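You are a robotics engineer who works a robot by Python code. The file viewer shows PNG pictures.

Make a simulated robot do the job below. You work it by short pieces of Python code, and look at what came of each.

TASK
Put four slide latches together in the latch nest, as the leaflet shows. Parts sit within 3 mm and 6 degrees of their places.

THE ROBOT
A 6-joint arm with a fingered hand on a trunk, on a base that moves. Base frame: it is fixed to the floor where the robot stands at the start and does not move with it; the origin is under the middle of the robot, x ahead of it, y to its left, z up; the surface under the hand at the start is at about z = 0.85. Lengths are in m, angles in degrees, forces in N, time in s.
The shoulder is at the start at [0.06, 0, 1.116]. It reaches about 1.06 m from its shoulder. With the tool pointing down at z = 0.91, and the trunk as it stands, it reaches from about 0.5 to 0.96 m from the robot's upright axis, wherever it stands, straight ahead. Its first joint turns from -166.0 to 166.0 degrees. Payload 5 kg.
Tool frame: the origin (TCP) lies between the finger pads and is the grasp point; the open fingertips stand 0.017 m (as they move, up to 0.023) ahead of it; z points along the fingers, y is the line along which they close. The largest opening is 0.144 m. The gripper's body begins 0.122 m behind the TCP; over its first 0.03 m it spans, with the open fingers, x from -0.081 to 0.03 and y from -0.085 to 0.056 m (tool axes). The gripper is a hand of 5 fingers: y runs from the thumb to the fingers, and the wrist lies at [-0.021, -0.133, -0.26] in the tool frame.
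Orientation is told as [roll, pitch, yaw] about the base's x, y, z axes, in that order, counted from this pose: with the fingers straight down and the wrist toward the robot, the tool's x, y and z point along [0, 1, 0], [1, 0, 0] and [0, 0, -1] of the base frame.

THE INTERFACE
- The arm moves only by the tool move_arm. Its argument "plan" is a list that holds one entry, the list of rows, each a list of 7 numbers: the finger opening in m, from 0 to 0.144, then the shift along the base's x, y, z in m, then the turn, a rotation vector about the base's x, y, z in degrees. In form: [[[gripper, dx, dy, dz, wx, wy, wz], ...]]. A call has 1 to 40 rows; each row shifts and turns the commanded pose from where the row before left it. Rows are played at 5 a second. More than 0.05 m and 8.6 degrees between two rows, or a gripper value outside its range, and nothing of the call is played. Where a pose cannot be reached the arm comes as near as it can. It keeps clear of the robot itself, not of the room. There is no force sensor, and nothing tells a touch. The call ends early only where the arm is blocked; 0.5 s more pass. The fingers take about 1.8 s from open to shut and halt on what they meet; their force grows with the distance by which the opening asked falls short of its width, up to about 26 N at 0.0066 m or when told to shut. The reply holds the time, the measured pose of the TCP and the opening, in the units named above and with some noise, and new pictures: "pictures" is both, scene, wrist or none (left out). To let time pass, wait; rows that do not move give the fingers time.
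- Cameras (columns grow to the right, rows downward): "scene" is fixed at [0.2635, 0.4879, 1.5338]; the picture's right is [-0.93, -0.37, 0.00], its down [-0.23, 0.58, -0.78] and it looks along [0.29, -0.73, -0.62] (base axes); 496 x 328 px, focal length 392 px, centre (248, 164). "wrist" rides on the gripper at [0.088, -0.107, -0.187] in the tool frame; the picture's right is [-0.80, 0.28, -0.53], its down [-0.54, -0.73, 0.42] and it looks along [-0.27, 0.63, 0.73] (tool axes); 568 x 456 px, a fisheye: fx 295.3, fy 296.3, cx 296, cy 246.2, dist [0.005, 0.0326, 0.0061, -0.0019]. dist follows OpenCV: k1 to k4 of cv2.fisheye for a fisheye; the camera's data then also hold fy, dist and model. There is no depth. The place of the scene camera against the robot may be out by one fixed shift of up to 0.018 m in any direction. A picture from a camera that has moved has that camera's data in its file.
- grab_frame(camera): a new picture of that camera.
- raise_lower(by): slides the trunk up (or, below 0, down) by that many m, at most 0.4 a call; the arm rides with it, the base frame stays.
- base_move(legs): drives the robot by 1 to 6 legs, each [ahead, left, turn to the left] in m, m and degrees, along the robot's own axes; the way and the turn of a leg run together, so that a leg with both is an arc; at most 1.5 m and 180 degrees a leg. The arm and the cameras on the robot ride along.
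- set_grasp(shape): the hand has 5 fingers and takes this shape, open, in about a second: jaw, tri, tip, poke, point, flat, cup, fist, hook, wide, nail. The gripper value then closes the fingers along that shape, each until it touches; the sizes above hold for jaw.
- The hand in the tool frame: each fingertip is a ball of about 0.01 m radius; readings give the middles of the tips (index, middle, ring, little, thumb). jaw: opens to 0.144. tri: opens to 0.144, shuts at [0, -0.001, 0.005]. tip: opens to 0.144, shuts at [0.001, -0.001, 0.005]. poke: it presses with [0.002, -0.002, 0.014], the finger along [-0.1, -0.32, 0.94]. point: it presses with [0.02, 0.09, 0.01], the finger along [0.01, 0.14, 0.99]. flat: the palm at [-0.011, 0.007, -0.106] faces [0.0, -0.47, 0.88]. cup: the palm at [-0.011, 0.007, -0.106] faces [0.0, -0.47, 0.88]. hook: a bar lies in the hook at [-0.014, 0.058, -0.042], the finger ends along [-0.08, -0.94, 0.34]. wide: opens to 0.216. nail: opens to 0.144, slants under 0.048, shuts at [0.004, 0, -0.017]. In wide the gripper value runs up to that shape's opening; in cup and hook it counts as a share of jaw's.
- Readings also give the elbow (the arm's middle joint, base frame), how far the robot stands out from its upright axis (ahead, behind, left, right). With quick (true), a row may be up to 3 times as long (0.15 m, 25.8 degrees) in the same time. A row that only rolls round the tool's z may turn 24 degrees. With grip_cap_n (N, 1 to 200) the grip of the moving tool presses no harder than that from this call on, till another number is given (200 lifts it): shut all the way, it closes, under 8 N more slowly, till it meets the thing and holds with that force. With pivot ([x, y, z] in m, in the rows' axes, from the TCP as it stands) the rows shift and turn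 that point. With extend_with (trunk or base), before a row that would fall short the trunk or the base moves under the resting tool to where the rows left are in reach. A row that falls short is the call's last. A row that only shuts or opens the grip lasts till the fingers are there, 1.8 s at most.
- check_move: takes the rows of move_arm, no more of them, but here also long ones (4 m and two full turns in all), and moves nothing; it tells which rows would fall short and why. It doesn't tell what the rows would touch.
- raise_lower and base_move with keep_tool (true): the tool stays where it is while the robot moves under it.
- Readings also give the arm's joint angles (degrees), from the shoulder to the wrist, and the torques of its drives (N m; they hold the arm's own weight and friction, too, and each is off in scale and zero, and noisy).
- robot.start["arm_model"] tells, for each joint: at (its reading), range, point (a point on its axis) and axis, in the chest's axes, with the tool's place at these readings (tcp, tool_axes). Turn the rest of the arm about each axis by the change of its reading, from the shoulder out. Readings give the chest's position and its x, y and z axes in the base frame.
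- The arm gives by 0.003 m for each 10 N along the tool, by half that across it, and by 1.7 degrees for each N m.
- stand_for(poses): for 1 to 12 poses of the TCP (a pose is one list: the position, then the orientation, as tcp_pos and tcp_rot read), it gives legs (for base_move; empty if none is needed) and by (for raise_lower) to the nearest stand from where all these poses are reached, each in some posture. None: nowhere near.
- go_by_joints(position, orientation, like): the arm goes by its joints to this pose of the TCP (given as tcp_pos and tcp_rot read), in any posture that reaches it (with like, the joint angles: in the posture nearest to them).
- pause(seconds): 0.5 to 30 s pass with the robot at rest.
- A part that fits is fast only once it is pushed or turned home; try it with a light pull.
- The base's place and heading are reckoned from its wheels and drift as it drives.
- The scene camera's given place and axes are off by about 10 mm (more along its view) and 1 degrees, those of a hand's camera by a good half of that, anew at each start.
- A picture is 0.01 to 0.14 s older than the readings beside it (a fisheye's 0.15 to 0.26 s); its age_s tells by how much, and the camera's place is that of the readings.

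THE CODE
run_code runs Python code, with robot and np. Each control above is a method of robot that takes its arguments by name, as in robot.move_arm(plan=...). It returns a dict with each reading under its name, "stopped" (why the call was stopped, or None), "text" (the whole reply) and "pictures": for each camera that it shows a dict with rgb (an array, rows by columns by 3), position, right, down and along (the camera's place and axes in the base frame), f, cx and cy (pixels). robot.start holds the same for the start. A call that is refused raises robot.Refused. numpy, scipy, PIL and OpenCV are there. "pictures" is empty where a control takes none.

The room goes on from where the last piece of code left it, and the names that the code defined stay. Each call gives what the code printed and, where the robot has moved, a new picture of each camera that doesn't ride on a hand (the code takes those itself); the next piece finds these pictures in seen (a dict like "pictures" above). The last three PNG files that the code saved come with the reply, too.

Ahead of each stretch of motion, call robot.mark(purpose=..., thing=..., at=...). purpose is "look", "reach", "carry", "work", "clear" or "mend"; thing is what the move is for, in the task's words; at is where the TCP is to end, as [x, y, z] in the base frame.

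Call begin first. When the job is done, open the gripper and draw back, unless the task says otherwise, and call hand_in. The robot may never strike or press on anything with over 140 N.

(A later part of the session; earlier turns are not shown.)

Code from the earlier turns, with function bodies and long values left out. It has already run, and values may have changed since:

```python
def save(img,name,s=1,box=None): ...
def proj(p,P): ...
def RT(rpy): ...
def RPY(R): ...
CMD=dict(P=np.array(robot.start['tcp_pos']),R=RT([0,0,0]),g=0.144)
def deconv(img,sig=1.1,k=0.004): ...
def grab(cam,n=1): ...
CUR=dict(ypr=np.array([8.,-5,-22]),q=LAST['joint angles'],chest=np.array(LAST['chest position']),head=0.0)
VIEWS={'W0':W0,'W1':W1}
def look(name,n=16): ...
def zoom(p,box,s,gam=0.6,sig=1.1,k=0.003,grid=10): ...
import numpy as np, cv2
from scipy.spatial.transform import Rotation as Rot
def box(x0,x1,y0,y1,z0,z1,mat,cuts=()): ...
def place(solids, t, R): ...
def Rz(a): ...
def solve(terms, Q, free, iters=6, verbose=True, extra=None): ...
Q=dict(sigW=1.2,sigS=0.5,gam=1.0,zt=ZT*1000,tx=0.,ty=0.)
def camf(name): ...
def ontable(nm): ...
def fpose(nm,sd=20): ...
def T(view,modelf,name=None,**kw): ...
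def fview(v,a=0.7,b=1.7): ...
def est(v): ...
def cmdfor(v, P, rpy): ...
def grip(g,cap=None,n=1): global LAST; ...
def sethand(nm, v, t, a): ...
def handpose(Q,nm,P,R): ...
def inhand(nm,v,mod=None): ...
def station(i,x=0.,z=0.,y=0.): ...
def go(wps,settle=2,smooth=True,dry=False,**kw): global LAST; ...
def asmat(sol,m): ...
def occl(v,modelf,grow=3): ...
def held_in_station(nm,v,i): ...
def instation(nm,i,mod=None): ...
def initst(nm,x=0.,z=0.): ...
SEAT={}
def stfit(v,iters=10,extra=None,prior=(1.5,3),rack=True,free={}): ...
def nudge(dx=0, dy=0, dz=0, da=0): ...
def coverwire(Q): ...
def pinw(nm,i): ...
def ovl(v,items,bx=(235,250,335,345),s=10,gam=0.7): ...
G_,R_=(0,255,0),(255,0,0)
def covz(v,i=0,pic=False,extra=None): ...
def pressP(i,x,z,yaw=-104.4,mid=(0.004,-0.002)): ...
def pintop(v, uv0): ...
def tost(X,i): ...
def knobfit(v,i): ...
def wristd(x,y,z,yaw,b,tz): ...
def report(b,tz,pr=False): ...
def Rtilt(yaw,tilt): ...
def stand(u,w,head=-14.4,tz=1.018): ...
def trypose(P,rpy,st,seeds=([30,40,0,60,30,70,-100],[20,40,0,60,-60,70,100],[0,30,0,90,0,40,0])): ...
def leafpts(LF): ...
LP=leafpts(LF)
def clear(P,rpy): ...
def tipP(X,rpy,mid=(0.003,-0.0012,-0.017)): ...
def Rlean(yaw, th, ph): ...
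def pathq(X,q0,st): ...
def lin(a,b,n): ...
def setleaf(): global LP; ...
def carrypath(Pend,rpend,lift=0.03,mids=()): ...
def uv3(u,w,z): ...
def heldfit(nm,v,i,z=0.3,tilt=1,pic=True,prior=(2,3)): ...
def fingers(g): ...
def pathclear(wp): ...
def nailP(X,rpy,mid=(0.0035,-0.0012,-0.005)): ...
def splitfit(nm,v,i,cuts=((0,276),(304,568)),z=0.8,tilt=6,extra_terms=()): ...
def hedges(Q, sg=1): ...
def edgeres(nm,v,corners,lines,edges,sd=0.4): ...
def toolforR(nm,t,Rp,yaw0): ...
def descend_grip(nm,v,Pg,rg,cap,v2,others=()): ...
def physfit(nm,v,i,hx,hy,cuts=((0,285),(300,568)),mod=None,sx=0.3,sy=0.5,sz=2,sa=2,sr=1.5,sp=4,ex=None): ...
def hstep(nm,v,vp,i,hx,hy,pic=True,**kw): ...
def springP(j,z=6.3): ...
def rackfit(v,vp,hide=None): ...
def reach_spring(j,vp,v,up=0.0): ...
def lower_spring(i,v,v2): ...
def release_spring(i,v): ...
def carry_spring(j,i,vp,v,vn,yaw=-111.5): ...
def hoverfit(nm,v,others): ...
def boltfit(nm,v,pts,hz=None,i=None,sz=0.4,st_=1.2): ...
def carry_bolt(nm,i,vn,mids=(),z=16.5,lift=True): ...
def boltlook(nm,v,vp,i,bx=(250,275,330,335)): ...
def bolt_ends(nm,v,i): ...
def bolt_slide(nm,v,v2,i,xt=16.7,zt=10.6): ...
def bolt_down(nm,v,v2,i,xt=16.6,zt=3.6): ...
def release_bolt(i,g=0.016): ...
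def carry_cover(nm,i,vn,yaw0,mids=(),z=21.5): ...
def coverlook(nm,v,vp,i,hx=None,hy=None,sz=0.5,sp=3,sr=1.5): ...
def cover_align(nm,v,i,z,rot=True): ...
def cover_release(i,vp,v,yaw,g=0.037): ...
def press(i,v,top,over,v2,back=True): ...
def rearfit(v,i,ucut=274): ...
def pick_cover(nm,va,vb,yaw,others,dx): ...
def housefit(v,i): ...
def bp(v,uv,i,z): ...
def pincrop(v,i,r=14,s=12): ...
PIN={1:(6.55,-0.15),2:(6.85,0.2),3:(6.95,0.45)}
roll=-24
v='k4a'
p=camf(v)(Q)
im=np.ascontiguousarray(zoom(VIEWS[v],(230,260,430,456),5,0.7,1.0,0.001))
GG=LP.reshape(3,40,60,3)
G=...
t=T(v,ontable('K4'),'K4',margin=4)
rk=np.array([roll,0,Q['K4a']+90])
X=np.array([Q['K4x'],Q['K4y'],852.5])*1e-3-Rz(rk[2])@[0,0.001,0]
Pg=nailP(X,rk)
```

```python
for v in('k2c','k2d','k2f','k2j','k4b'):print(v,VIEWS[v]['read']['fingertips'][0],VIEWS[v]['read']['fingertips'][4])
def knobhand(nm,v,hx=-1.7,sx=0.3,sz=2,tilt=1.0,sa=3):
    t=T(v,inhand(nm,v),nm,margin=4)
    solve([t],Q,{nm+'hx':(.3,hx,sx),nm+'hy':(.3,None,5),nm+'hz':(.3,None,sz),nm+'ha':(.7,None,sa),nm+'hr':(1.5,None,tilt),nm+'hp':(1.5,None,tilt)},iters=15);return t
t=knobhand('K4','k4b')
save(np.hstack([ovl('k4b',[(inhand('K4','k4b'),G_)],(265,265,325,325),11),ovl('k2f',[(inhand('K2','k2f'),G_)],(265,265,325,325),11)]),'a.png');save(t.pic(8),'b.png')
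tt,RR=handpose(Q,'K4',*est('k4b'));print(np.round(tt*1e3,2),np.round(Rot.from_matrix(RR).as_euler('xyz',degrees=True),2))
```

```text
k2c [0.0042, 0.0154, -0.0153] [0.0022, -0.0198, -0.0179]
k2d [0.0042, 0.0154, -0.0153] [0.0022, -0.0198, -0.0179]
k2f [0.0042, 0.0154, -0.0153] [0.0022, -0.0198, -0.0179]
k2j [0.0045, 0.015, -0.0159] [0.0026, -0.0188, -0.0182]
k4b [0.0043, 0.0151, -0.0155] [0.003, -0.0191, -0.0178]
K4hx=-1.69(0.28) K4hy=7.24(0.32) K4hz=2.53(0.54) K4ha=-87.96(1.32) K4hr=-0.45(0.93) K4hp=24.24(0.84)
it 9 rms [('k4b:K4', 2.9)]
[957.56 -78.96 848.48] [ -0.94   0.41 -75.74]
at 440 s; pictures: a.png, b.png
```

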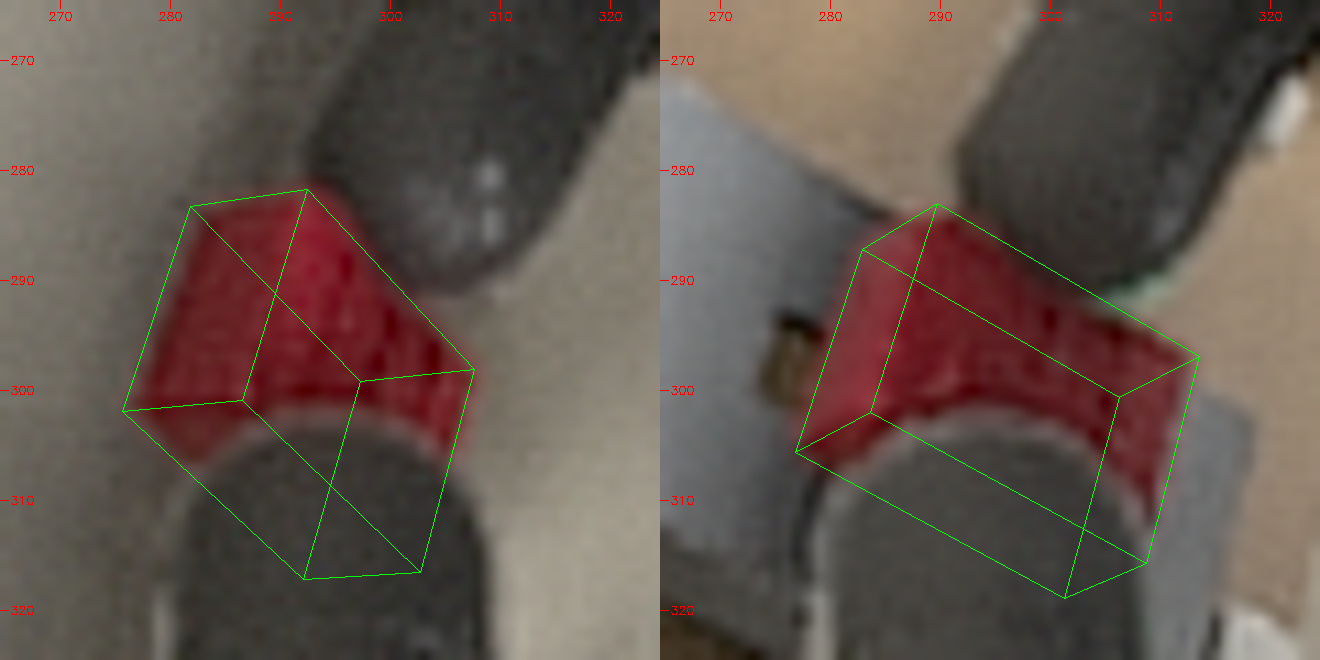

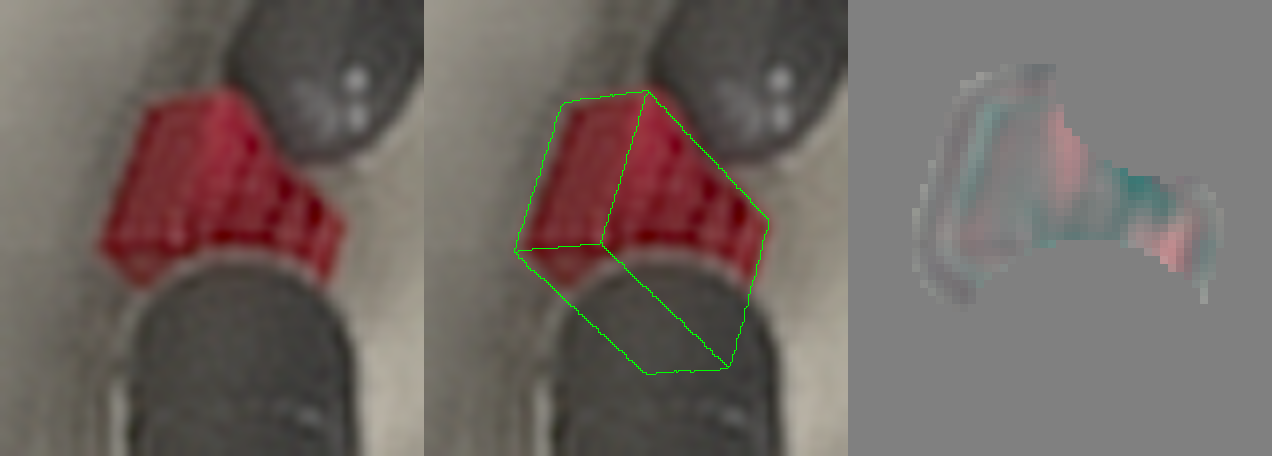

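```python
Q['K4hr']=-0.2;Q['K4hp']=24.0;Q['K4ha']=-88.5
def carry_knob(nm,i,vn,yaw0,pre,z=34):
    n='%d'%(i+1);Pt,rt=toolforR(nm,station(i,PIN[i][0],z,PIN[i][1]),Rz(Q['Na']+Q['Hs'+n+'a']),yaw0)
    P,rp=cmdfor(vn,Pt,rt)
    robot.mark(purpose='carry',thing='knob for latch '+n,at=[float(x) for x in P-[0,0,(z-20)*1e-3]])
    wp=pre+[(P+[0.012,0,0.025],rp,None,0.04),(P+[0,0,0.01],rp,None,0.015),(P,rp,None,0.008)]
    print(np.round(P,4),np.round(rp,1));go(wp,dry=True);pathclear(wp);go(wp,settle=3)
Pc=CMD['P'].copy();rc=CUR['ypr'].copy()
carry_knob('K4',1,'s2c',-104.4,[(Pc+[0,0.002,0.014],rc,None,0.008),(Pc+[-0.01,0.008,0.035],rc,None,0.02),(Pc+[-0.07,0.025,0.065],rc+[0,0,-10],None,0.04)])
def knoblook(nm,v,vp,i,hx=-1.7):
    look(v,12);camf(v)
    if vp:
        for j in range(6):Q[v+'.%d'%j]=Q[vp+'.%d'%j]
    stfit(v,extra=occl(v,inhand(nm,v),3),prior=(2,3),iters=14);held_in_station(nm,v,i)
    def f(Q): return inhand(nm,v)(Q)+asmat(instation('Cs%d'%(i+1),i,lambda Q:coverwire(Q)[:1])(Q),'_c')
    t=T(v,f,nm,margin=3)
    solve([t],Q,{nm+'hx':(.3,hx,0.3),nm+'hy':(.3,None,5),nm+'hz':(.3,None,1),nm+'ha':(.7,None,2),nm+'hr':(1.5,None,1),nm+'hp':(1.5,None,2)},iters=15)
    d=held_in_station(nm,v,i);print('pin',PIN[i],'tool',np.round(tost(est(v)[0],i),2),'cmd',np.round(tost(CMD['P'],i),2))
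    bx=(245,260,335,340)
    save(np.hstack([ovl(v,[],bx,8,0.6),ovl(v,[(inhand(nm,v),G_),(instation('Cs%d'%(i+1),i,coverwire),(0,0,255)),(lambda Q:place([box(-2.75,2.75,-2.75,2.75,18.4,25,'p')],station(i,PIN[i][0],0,PIN[i][1]),Rz(Q['Na'])),(255,255,0))],bx,8,0.6)]),'a.png');return d
for n in '234':
    for k,x in zip('xyzarp',(Q['Hs'+n+'x'],Q['Hs'+n+'y'],8.4,Q['Hs'+n+'a'],0,0)):Q['Cs'+n+k]=x
d=knoblook('K4','k4c',None,1)
save(VIEWS['k4c']['avg'].astype(np.uint8),'b.png')
```

```text
[ 0.524  -0.1198  0.8935] [ -23.4   -0.3 -105.2]
rows 28 err 0.0 max step [2. 3. 0. 3. 4. 7. 5.] min [-47.  21.   0.  66. -72.  43.  15.] max [-35.  48.   0. 102. -53. 127.  88.] end [-43.  22.   0. 102. -54. 121.  88.]
leaflet [((16, 'littlek'), 0), ((16, 'littlek'), 1), ((17, 'littlek'), 2)] last ((240, 'cam'), 26)
t 445.6 cmd [ 0.524  -0.1198  0.8935] tcp [0.522, -0.1192, 0.8934] [-23.3, -0.7, -105.2] open 0.0123 tips [0.0043, 0.0151, -0.0155] [0.003, -0.0191, -0.0178] tq [-1.42, -25.47, -0.63, -14.41, -0.62, 1.52, -0.35] None
k4c tool by camera [ 0.524  -0.1197  0.894 ] [ -23.26   -0.75 -105.25]
k4c.0=-1.42(0.07) k4c.1=-2.30(0.06) k4c.2=-0.57(0.04) k4c.3=-0.70(0.21) k4c.4=-5.33(0.25) k4c.5=2.36(0.17)
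it 14 rms [('k4c:N', 4.3), ('k4c:R', 7.6)]
est [ 0.5255 -0.1216  0.8946] [ -23.55   -0.9  -105.19]
part in station 2 xyz [ 5.72 -1.26 33.02] rpy [0.1  0.43 0.57]
K4hx=-1.77(0.26) K4hy=6.80(0.29) K4hz=2.26(0.46) K4ha=-88.66(0.88) K4hr=-0.33(0.89) K4hp=23.04(1.03)
it 6 rms [('k4c:K4', 5.5)]
part in station 2 xyz [ 6.23 -1.35 32.94] rpy [ 0.04 -0.53  0.42]
pin (6.55, -0.15) tool [13.39  0.31 33.62] cmd [15.26 -1.01 32.51]
at 446 s; pictures: scene, a.png, b.png
```

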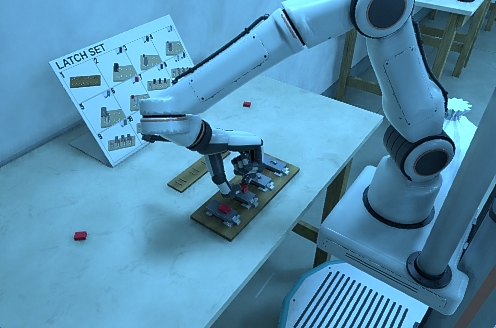

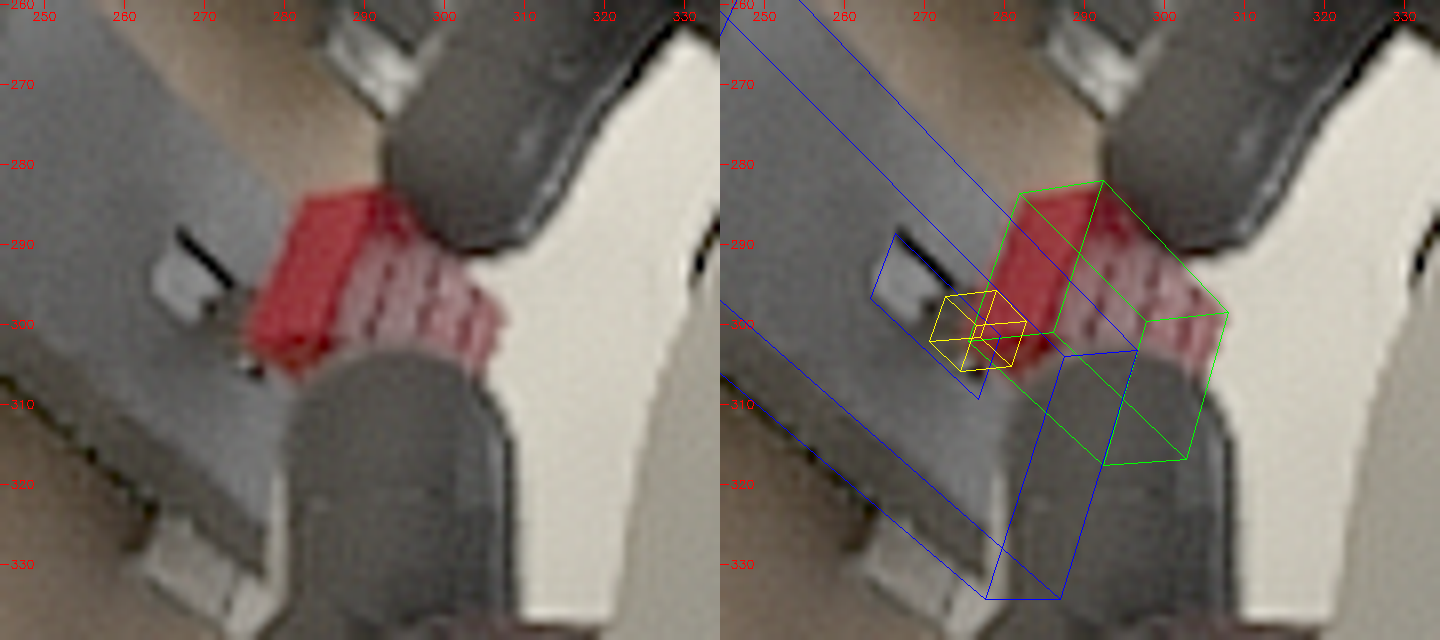

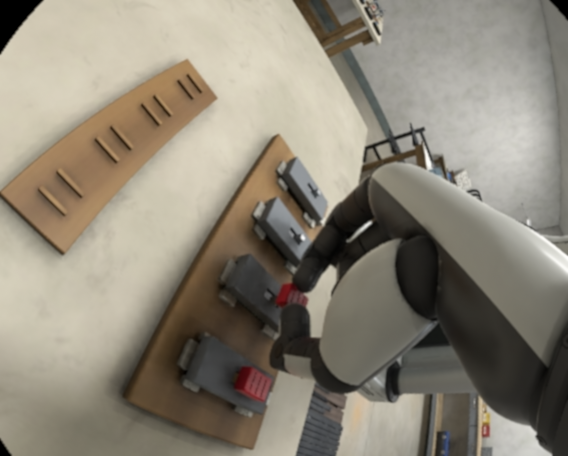

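```python
P,r=nudge(0.3,1.1,-6.2,0);P1=P.copy();P1[2]=CMD['P'][2]-0.002
go([(P1,r,None,0.002),(P,r,None,0.0025)],settle=2)
d=knoblook('K4','k4d','k4c',1)
```

```text
t 447.3 cmd [ 0.5234 -0.1208  0.8873] tcp [0.5223, -0.1226, 0.8869] [-23.3, -0.7, -105.3] open 0.0123 tips [0.0043, 0.0151, -0.0155] [0.003, -0.0191, -0.0178] tq [-1.24, -26.45, -0.62, -14.19, -0.74, 1.7, -0.4] None
k4d tool by camera [ 0.5241 -0.1221  0.8882] [ -23.22   -0.65 -105.18]
k4d.0=-1.68(0.06) k4d.1=-2.32(0.05) k4d.2=-0.38(0.04) k4d.3=0.78(0.17) k4d.4=-6.74(0.24) k4d.5=1.91(0.16)
it 5 rms [('k4d:N', 3.6), ('k4d:R', 7.6)]
est [ 0.5254 -0.1237  0.8888] [ -23.58   -0.83 -105.22]
part in station 2 xyz [ 5.8   0.8  27.06] rpy [-0.04 -0.55  0.39]
K4hx=-1.66(0.27) K4hy=6.64(0.30) K4hz=2.24(0.48) K4ha=-89.36(1.13) K4hr=-0.57(0.92) K4hp=23.36(1.21)
it 15 rms [('k4d:K4', 6.0)]
part in station 2 xyz [ 5.96  0.91 27.11] rpy [-0.   -0.22 -0.26]
pin (6.55, -0.15) tool [12.97  2.46 27.73] cmd [15.56  0.09 26.31]
at 447 s; pictures: scene, a.png
```

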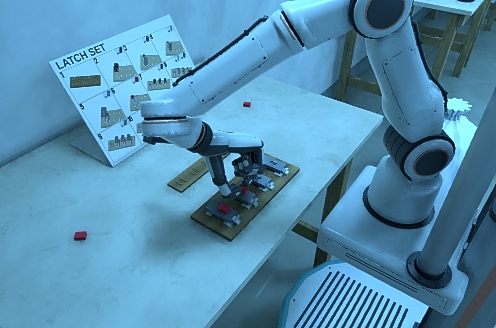

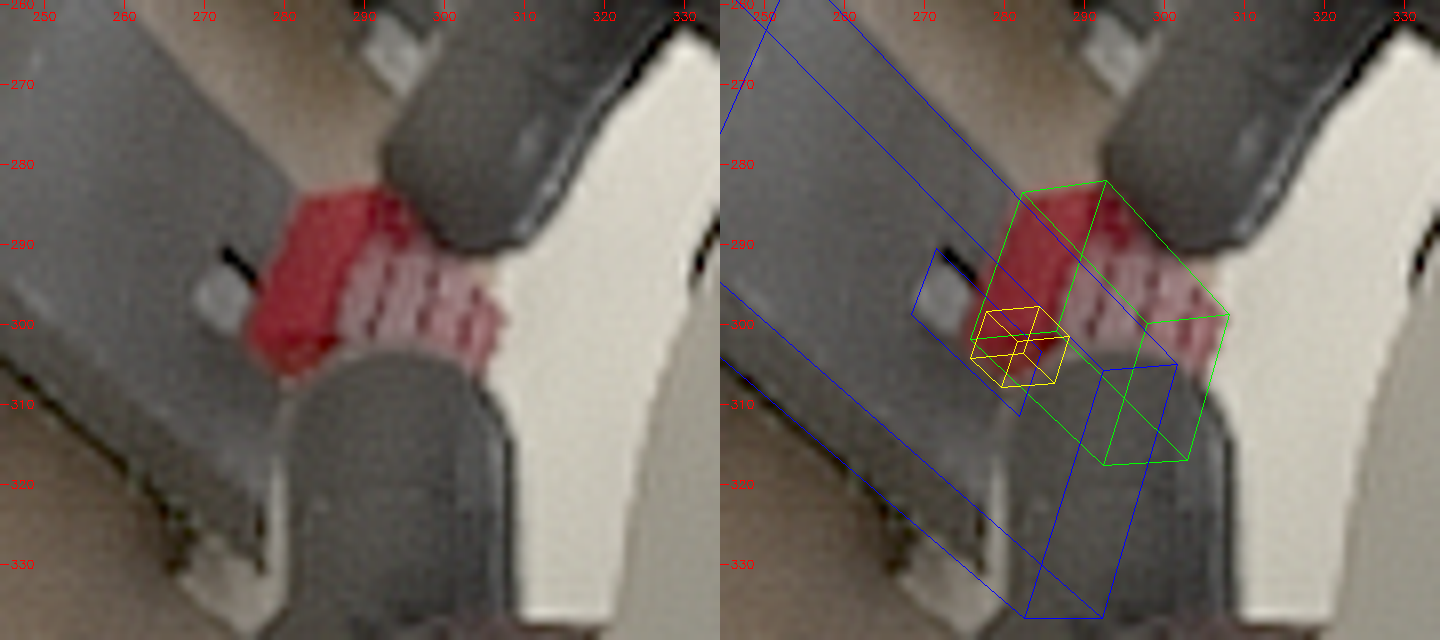

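```python
P,r=nudge(0.5,-0.4,-1.3,0)
go([(P,r,None,0.002)],settle=2)
d=knoblook('K4','k4e','k4d',1)
sc=grab('scene',24);VIEWS['sk4e']=sc
save(np.hstack([ovl('sk4e',[],(215,170,275,230),11,0.7),ovl('sk4e',[(inhand('K4','k4e'),G_),(instation('Ks1',0),G_),(instation('Cs2',1,coverwire),R_)],(215,170,275,230),11,0.7)]),'b.png')
```

```text
t 449.0 cmd [ 0.5231 -0.1203  0.886 ] tcp [0.5219, -0.1221, 0.8852] [-23.3, -0.7, -105.3] open 0.0115 tips [0.0043, 0.0143, -0.0159] [0.004, -0.0191, -0.0171] tq [-2.63, -24.15, -0.62, -14.85, -0.52, 1.55, -0.28] None
k4e tool by camera [ 0.5217 -0.1201  0.8863] [ -23.35   -0.71 -105.37]
k4e.0=-1.18(0.05) k4e.1=-3.53(0.05) k4e.2=-0.94(0.04) k4e.3=-2.20(0.18) k4e.4=-4.00(0.21) k4e.5=2.84(0.15)
it 14 rms [('k4e:N', 3.6), ('k4e:R', 7.7)]
est [ 0.5242 -0.1233  0.8874] [ -23.58   -0.84 -105.22]
part in station 2 xyz [ 7.24  0.73 25.78] rpy [ 0.01 -0.23 -0.26]
K4hx=-1.76(0.27) K4hy=7.38(0.28) K4hz=2.32(0.46) K4ha=-91.56(0.93) K4hr=-0.44(0.92) K4hp=23.88(1.21)
it 10 rms [('k4e:K4', 5.0)]
part in station 2 xyz [ 6.52  0.65 25.56] rpy [ 1.02  0.32 -2.26]
pin (6.55, -0.15) tool [14.24  2.28 26.41] cmd [16.06 -0.31 25.01]
at 449 s; pictures: scene, a.png, b.png
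```

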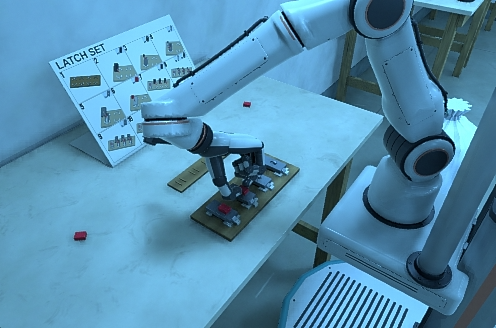

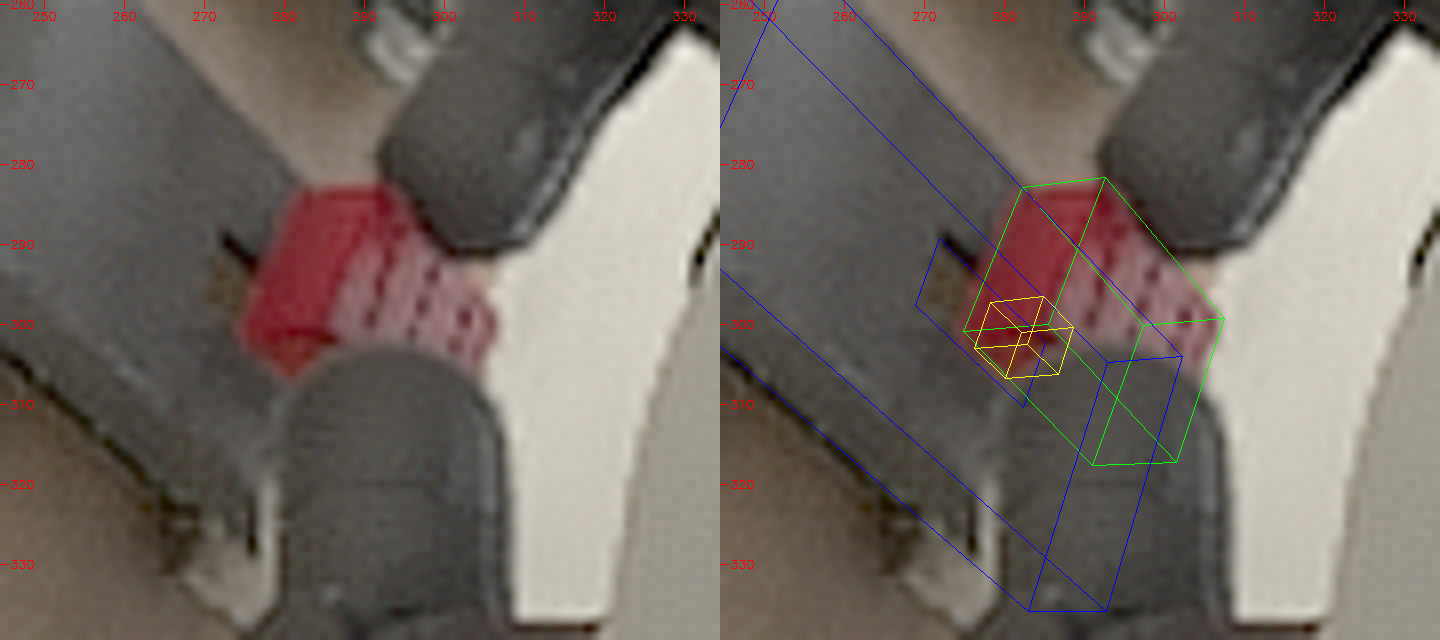

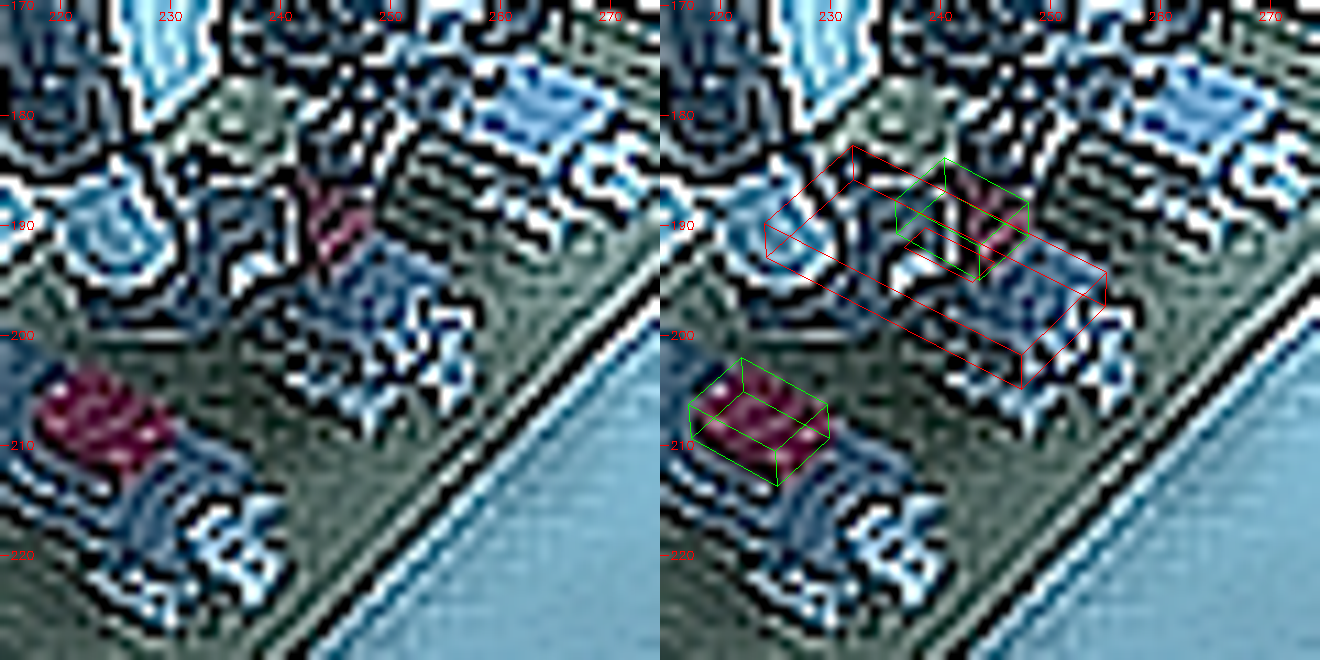

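```python
P1,r=nudge(-0.25,-0.4,-1.0,0.6);P2,r=nudge(-0.3,-0.5,-5.3,1.0)
go([(P1,r,None,0.001),(P2,r,None,0.002)],settle=2)
d=knoblook('K4','k4f','k4e',1)
```

```text
t 450.9 cmd [ 0.5235 -0.1199  0.8807] tcp [0.5217, -0.1211, 0.8815] [-23.3, -0.7, -104.2] open 0.0114 tips [0.0038, 0.0144, -0.0164] [0.004, -0.0191, -0.0171] tq [-0.87, -24.78, -0.26, -13.58, -0.86, 1.36, -0.38] None
k4f tool by camera [ 0.5221 -0.1196  0.8817] [ -23.26   -0.76 -104.29]
k4f.0=-1.31(0.07) k4f.1=-3.35(0.05) k4f.2=-0.87(0.04) k4f.3=-1.86(0.21) k4f.4=-4.01(0.25) k4f.5=1.68(0.18)
it 5 rms [('k4f:N', 3.5), ('k4f:R', 7.6)]
est [ 0.5246 -0.1224  0.8826] [ -23.46   -0.92 -104.19]
part in station 2 xyz [ 6.35 -0.41 20.72] rpy [ 1.1   0.45 -1.23]
K4hx=-1.72(0.27) K4hy=7.21(0.32) K4hz=2.60(0.50) K4ha=-91.75(1.11) K4hr=-0.14(0.91) K4hp=23.72(1.07)
it 8 rms [('k4f:K4', 4.9)]
part in station 2 xyz [ 6.39 -0.38 21.04] rpy [ 1.48  0.29 -1.4 ]
pin (6.55, -0.15) tool [14.03  1.36 21.55] cmd [15.76 -0.81 19.71]
at 451 s; pictures: scene, a.png
```

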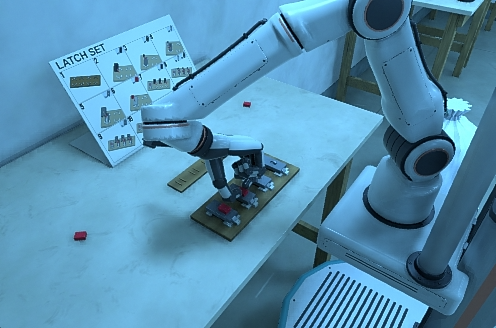

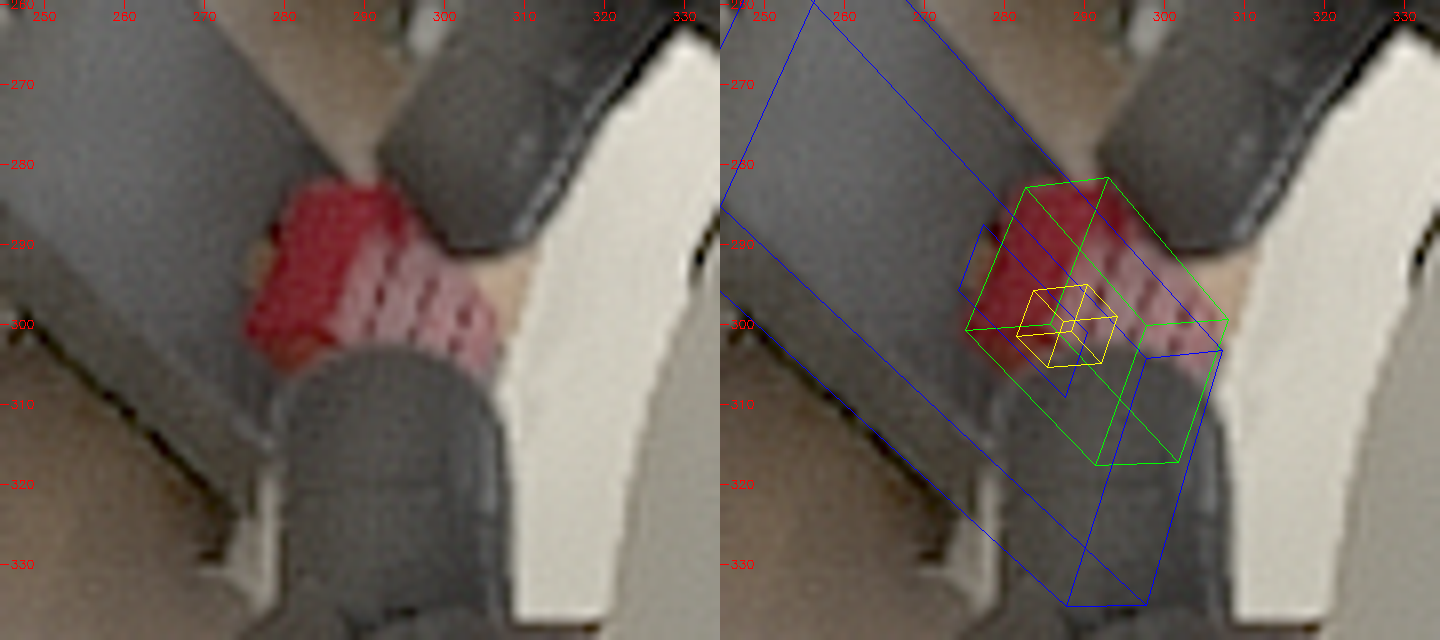

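```python
def knob_release(i,vn,v,yaw=-104.4):
    n='%d'%(i+1);initst('Ks'+n,PIN[i][0],21.2);Q['Ks'+n+'y']=PIN[i][1];SEAT['Ks'+n]=i
    P,rp=cmdfor(vn,pressP(i,PIN[i][0],36.5,yaw)+Rz(Q['Na'])@[0,PIN[i][1]*1e-3,0],[0,0,yaw])
    robot.mark(purpose='work',thing='knob of latch '+n+', press home',at=[float(x) for x in P-[0,0,0.006]])
    grip(0.024)
    P0=CMD['P'].copy();r0=CUR['ypr'].copy()
    go([(P0+[0,0,0.005],r0,None,0.005),(P,rp,None,0.005)],settle=1)
    grip(0,26)
    look(v,12);camf(v)
    for j in range(6):Q[v+'.%d'%j]=Q[vn+'.%d'%j]
    stfit(v,prior=(2,3));t=knobfit(v,i);print('tool',np.round(tost(est(v)[0],i),1),'cmd',np.round(tost(CMD['P'],i),1))
    bx=(245,260,335,340);save(np.hstack([ovl(v,[],bx,8,0.6),ovl(v,[(instation('Ks'+n,i),G_),(instation('Cs'+n,i,coverwire),(0,0,255))],bx,8,0.6)]),'a.png')
knob_release(1,'s2c','k4g')
```

```text
t 452.4 tcp [0.522, -0.1209, 0.8806] [-23.4, -0.7, -104.2] open 0.0243 tips [0.004, 0.0226, -0.0165] [0.0027, -0.0229, -0.018] tq [-1.61, -25.52, -0.62, -14.81, -0.72, 1.76, -0.42]
t 453.9 cmd [ 0.5274 -0.1212  0.891 ] tcp [0.5253, -0.1212, 0.8925] [0.7, 0.5, -104.2] open 0.0242 tips [0.004, 0.0226, -0.0165] [0.0027, -0.0229, -0.018] tq [-0.74, -20.2, -0.87, -14.95, -1.11, 1.43, -0.49] None
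t 455.6 tcp [0.5252, -0.1214, 0.8921] [0.5, 0.4, -104.3] open 0.0 tips [0.0049, 0.0073, -0.0162] [0.0036, -0.0108, -0.0182] tq [-1.31, -20.85, -0.51, -15.54, -1.15, 1.41, -0.51]
k4g tool by camera [ 0.5257 -0.1195  0.8909] [   0.5     0.49 -104.26]
k4g.0=-1.36(0.06) k4g.1=-3.56(0.06) k4g.2=-0.17(0.04) k4g.3=-0.54(0.21) k4g.4=-5.64(0.24) k4g.5=1.25(0.17)
it 10 rms [('k4g:N', 5.0), ('k4g:R', 5.9)]
est [ 0.527  -0.1225  0.8926] [   0.23    0.31 -104.33]
Ks2x=6.15(0.33) Ks2y=-0.31(0.28) Ks2z=20.85(0.61) Ks2a=-0.92(1.78) Ks2p=-1.10(1.29)
it 7 rms [('k4g:k', 3.4)]
tool [11.7  0.9 31.6] cmd [11.6 -0.5 29.9]
at 456 s; pictures: scene, a.png
```

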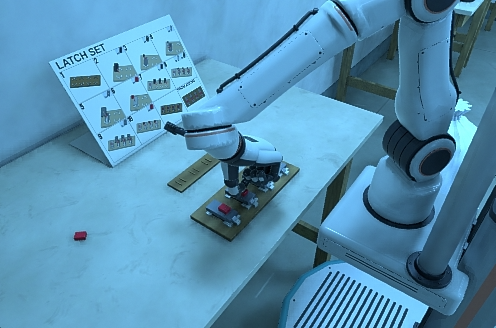

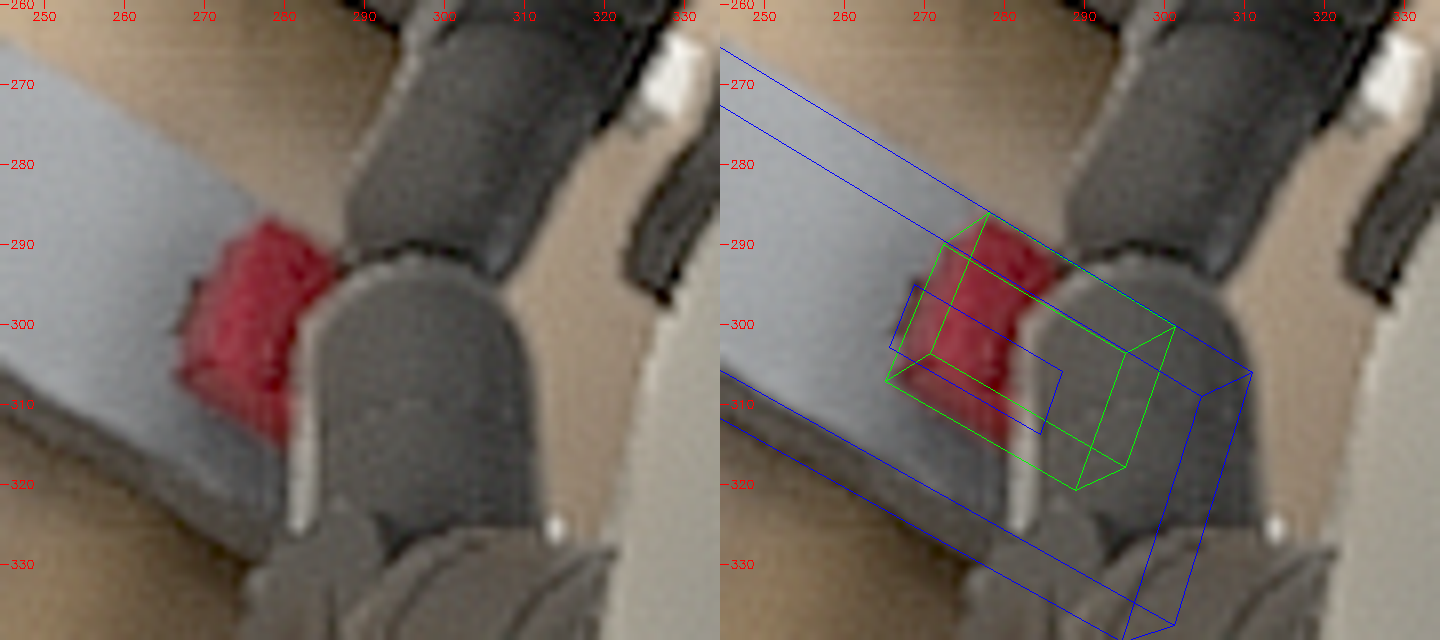

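```python
P0,r0=press(1,'k4g',30.6,15.5,'k4h')
t=knobfit('k4h',1)
bx=(245,260,335,340);save(np.hstack([ovl('k4h',[],bx,8,0.6),ovl('k4h',[(instation('Ks2',1),G_),(instation('Cs2',1,coverwire),(0,0,255))],bx,8,0.6)]),'a.png')
```

```text
t 457.8 cmd [ 0.5274 -0.1212  0.8701] tcp [0.5249, -0.1205, 0.8827] [1.3, 0.4, -104.5] open 0.001 tips [0.006, 0.0052, -0.0187] [0.0028, -0.0096, -0.0214] tq [-1.36, -9.26, -0.56, -8.12, 1.6, -1.63, -1.07] None
dtq [-0.1 11.6 -0.1  7.4  2.8 -3.  -0.6]
k4h tool by camera [ 0.5264 -0.1206  0.8828] [   1.52    0.34 -104.45]
k4h.0=-1.36(0.05) k4h.1=-2.92(0.05) k4h.2=0.11(0.04) k4h.3=0.42(0.19) k4h.4=-5.99(0.20) k4h.5=1.10(0.15)
it 10 rms [('k4h:N', 4.6), ('k4h:R', 5.8)]
est [ 0.5273 -0.123   0.884 ] [   1.23    0.19 -104.57]
tool [11.3  1.3 23. ] held back by 12.3 mm
Ks2x=5.72(0.36) Ks2y=-0.24(0.28) Ks2z=19.88(0.75) Ks2a=-0.38(1.90) Ks2p=-0.22(1.38)
it 6 rms [('k4h:k', 5.0)]
at 458 s; pictures: scene, a.png
```

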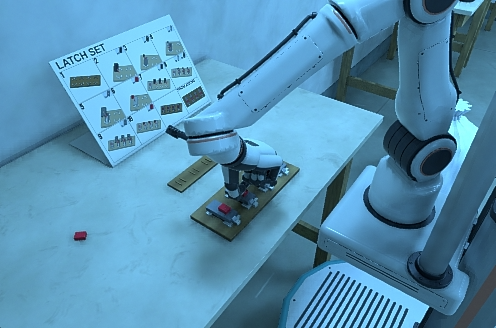

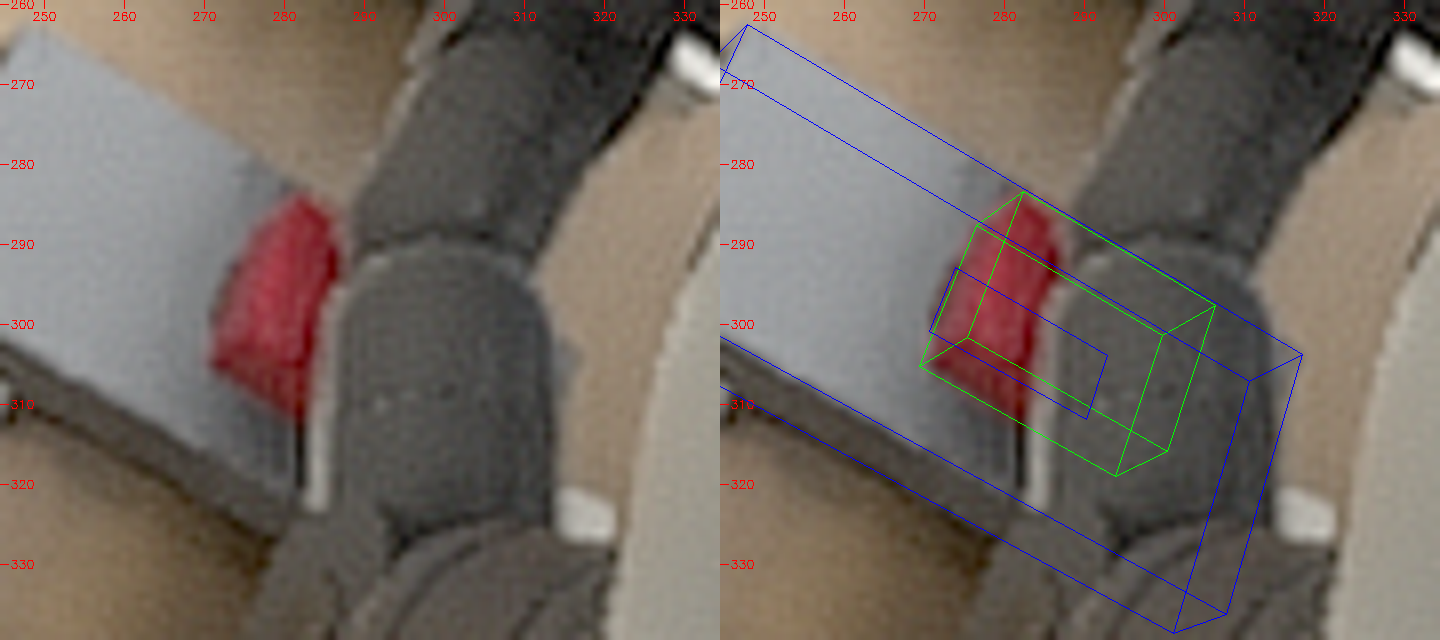

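```python
def pulltest(i,v,va,vb,P0,r0,lift=3.3):
    n='%d'%(i+1)
    Pg,rg=cmdfor(v,station(i,Q['Ks'+n+'x'],18.2,Q['Ks'+n+'y'])-RT(r0)@np.array([0.0035,-0.0017,0]),[0,0,-104.4]);rg=r0
    robot.mark(purpose='work',thing='knob of latch '+n+', light pull to try it',at=[float(x) for x in Pg+[0,0,lift*1e-3]])
    go([(P0-[0,0,0.002],r0,None,0.008)],settle=0)
    grip(0.024,10)
    go([(Pg+[0,0,0.008],rg,None,0.005),(Pg,rg,None,0.005)],settle=1)
    grip(0,10)
    look(va,16);camf(va)
    go([(Pg+[0,0,lift*1e-3],rg,None,0.002)],settle=2)
    look(vb,16);camf(vb)
    for w in(va,vb):
        for j in range(6):Q[w+'.%d'%j]=Q[v+'.%d'%j]
        s=SEAT.copy()
        for k in s:
            if s[k]==i: pass
        stfit(w,prior=(2,3),extra=occl(w,instation('Cs'+n,i),4));print(w,'tool',np.round(tost(est(w)[0],i),1))
    bx=(215,240,325,345);save(np.hstack([ovl(w,[],bx,7,0.55) for w in(va,vb)]),'a.png');save(np.hstack([ovl(w,[(instation('Hs'+n,i,lambda Q:[box(-32,32,-13,13,0,0,'h')]),G_),(instation('Cs'+n,i,lambda Q:coverwire(Q)[:1]),R_)],bx,7,0.55) for w in(va,vb)]),'b.png')
    return Pg,rg
Q['Ks2x']=6.1;Q['Ks2y']=-0.25;Q['Ks2z']=20.8
Pg,rg=pulltest(1,'k4g','k4i','k4j',P0,r0)
```

```text
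t 459.3 cmd [ 0.5274 -0.1212  0.889 ] tcp [0.526, -0.1213, 0.8887] [0.6, 0.3, -104.4] open 0.0 tips [0.0068, 0.006, -0.0158] [0.0026, -0.0096, -0.0188] tq [-1.0, -20.83, -0.2, -14.67, -1.05, 1.34, -0.45] None
t 460.4 tcp [0.5256, -0.1214, 0.889] [0.6, 0.3, -104.4] open 0.0237 tips [0.0025, 0.0233, -0.016] [0.0031, -0.0242, -0.018] tq [-1.3, -20.76, -0.3, -15.26, -1.18, 1.34, -0.5]
t 461.9 cmd [ 0.5293 -0.1223  0.8775] tcp [0.5274, -0.1228, 0.8769] [0.6, 0.3, -104.4] open 0.0237 tips [0.0025, 0.0233, -0.016] [0.0031, -0.0242, -0.018] tq [-0.72, -22.01, -0.14, -14.45, -0.88, 1.33, -0.5] None
t 463.2 tcp [0.5273, -0.1228, 0.8768] [0.6, 0.3, -104.4] open 0.0131 tips [0.0039, 0.016, -0.0165] [0.0035, -0.0177, -0.0178] tq [-0.76, -21.43, -0.62, -14.94, -1.18, 1.38, -0.54]
k4i tool by camera [ 0.528  -0.1229  0.8773] [   0.69    0.32 -104.36]
t 464.7 cmd [ 0.5293 -0.1223  0.8808] tcp [0.5276, -0.1222, 0.8792] [0.6, 0.3, -104.4] open 0.0124 tips [0.0039, 0.016, -0.0165] [0.0035, -0.0177, -0.0178] tq [-0.92, -21.37, -0.23, -15.13, -1.14, 1.26, -0.35] None
k4j tool by camera [ 0.5286 -0.122   0.8811] [   0.74    0.34 -104.33]
k4i.0=-1.81(0.05) k4i.1=-2.67(0.06) k4i.2=-0.08(0.04) k4i.3=0.67(0.21) k4i.4=-3.79(0.21) k4i.5=1.78(0.16)
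it 10 rms [('k4i:N', 4.3), ('k4i:R', 6.2)]
est [ 0.5296 -0.1249  0.8781] [   0.46    0.26 -104.4 ]
k4i tool [ 8.6  2.5 17. ]
k4j.0=-1.98(0.06) k4j.1=-2.56(0.06) k4j.2=-0.17(0.04) k4j.3=0.49(0.21) k4j.4=-6.04(0.23) k4j.5=2.49(0.16)
it 10 rms [('k4j:N', 4.3), ('k4j:R', 6.0)]
est [ 0.5299 -0.1239  0.882 ] [   0.39    0.21 -104.38]
k4j tool [ 8.5  1.5 21. ]
at 465 s; pictures: scene, a.png, b.png
```

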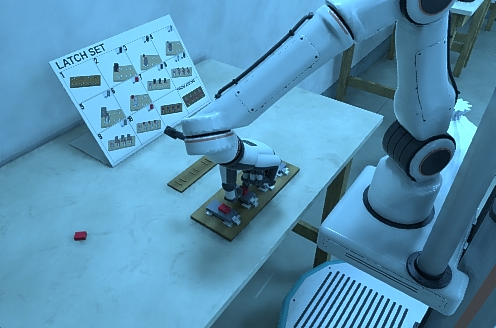

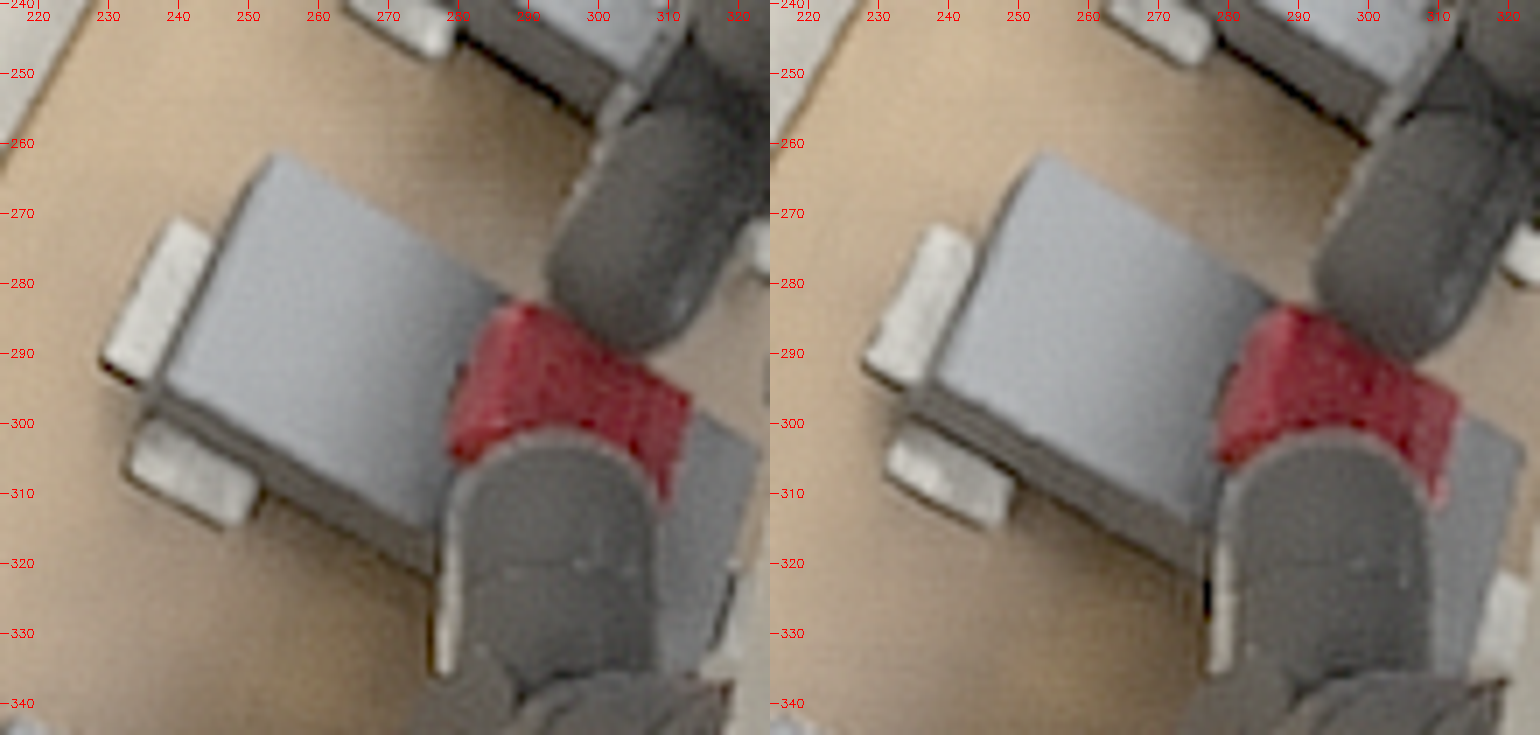

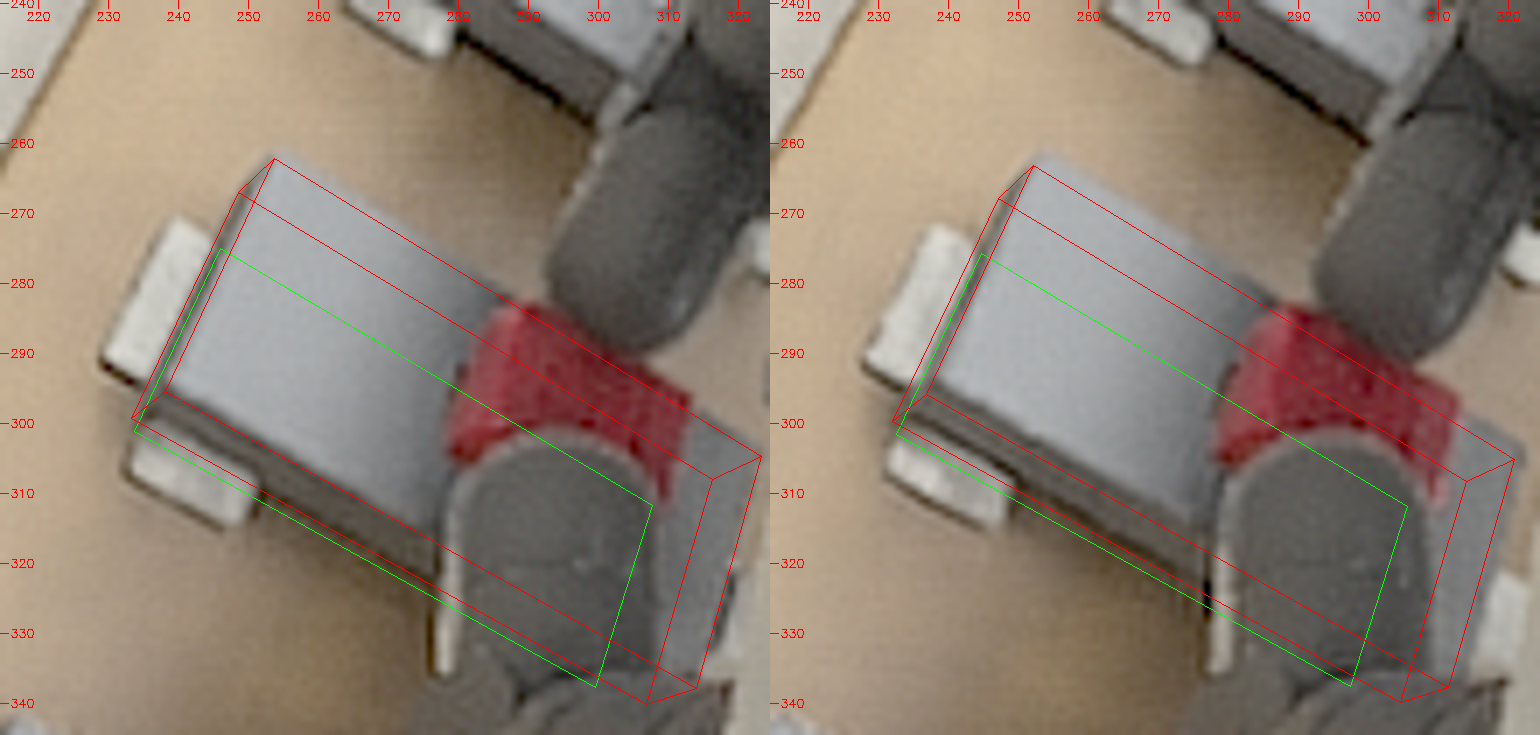

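```python
from scipy.ndimage import map_coordinates
def profile(v,a,b,s=np.arange(-8,7)):
    a=np.array(a,float);b=np.array(b,float);d=(b-a)/np.linalg.norm(b-a);n=np.array([-d[1],d[0]])
    im=deconv(VIEWS[v]['avg'],1.0,0.003).astype(float)
    o=[]
    for k in s:
        X=a+(b-a)*np.linspace(0,1,20)[:,None]+k*n;o.append([map_coordinates(im[...,c],[X[:,1],X[:,0]],order=1).mean() for c in(0,2)])
    return np.round(np.array(o).T).astype(int)
for v in('k4i','k4j'):print(v);print(profile(v,(255,311),(272,320)))
print('held cover over a housing that stayed:');print(profile('c3d',(259,307),(273,315)))
```

```text
k4i
[[78 73 54 36 34 36 36 32 26 31 38 42 45 48 53]
 [80 73 50 28 23 25 25 20 11 13 17 19 21 22 25]]
k4j
[[77 64 44 38 40 39 40 35 24 26 35 38 41 45 48]
 [78 62 39 29 30 29 30 25 11  9 15 17 18 20 22]]
held cover over a housing that stayed:
[[85 76 65 64 64 64 63 39 16 39 58 58 58 59 61]
 [89 78 64 62 62 62 61 36  8 21 32 28 27 27 29]]
at 465 s; pictures: none, as the robot has not moved
```

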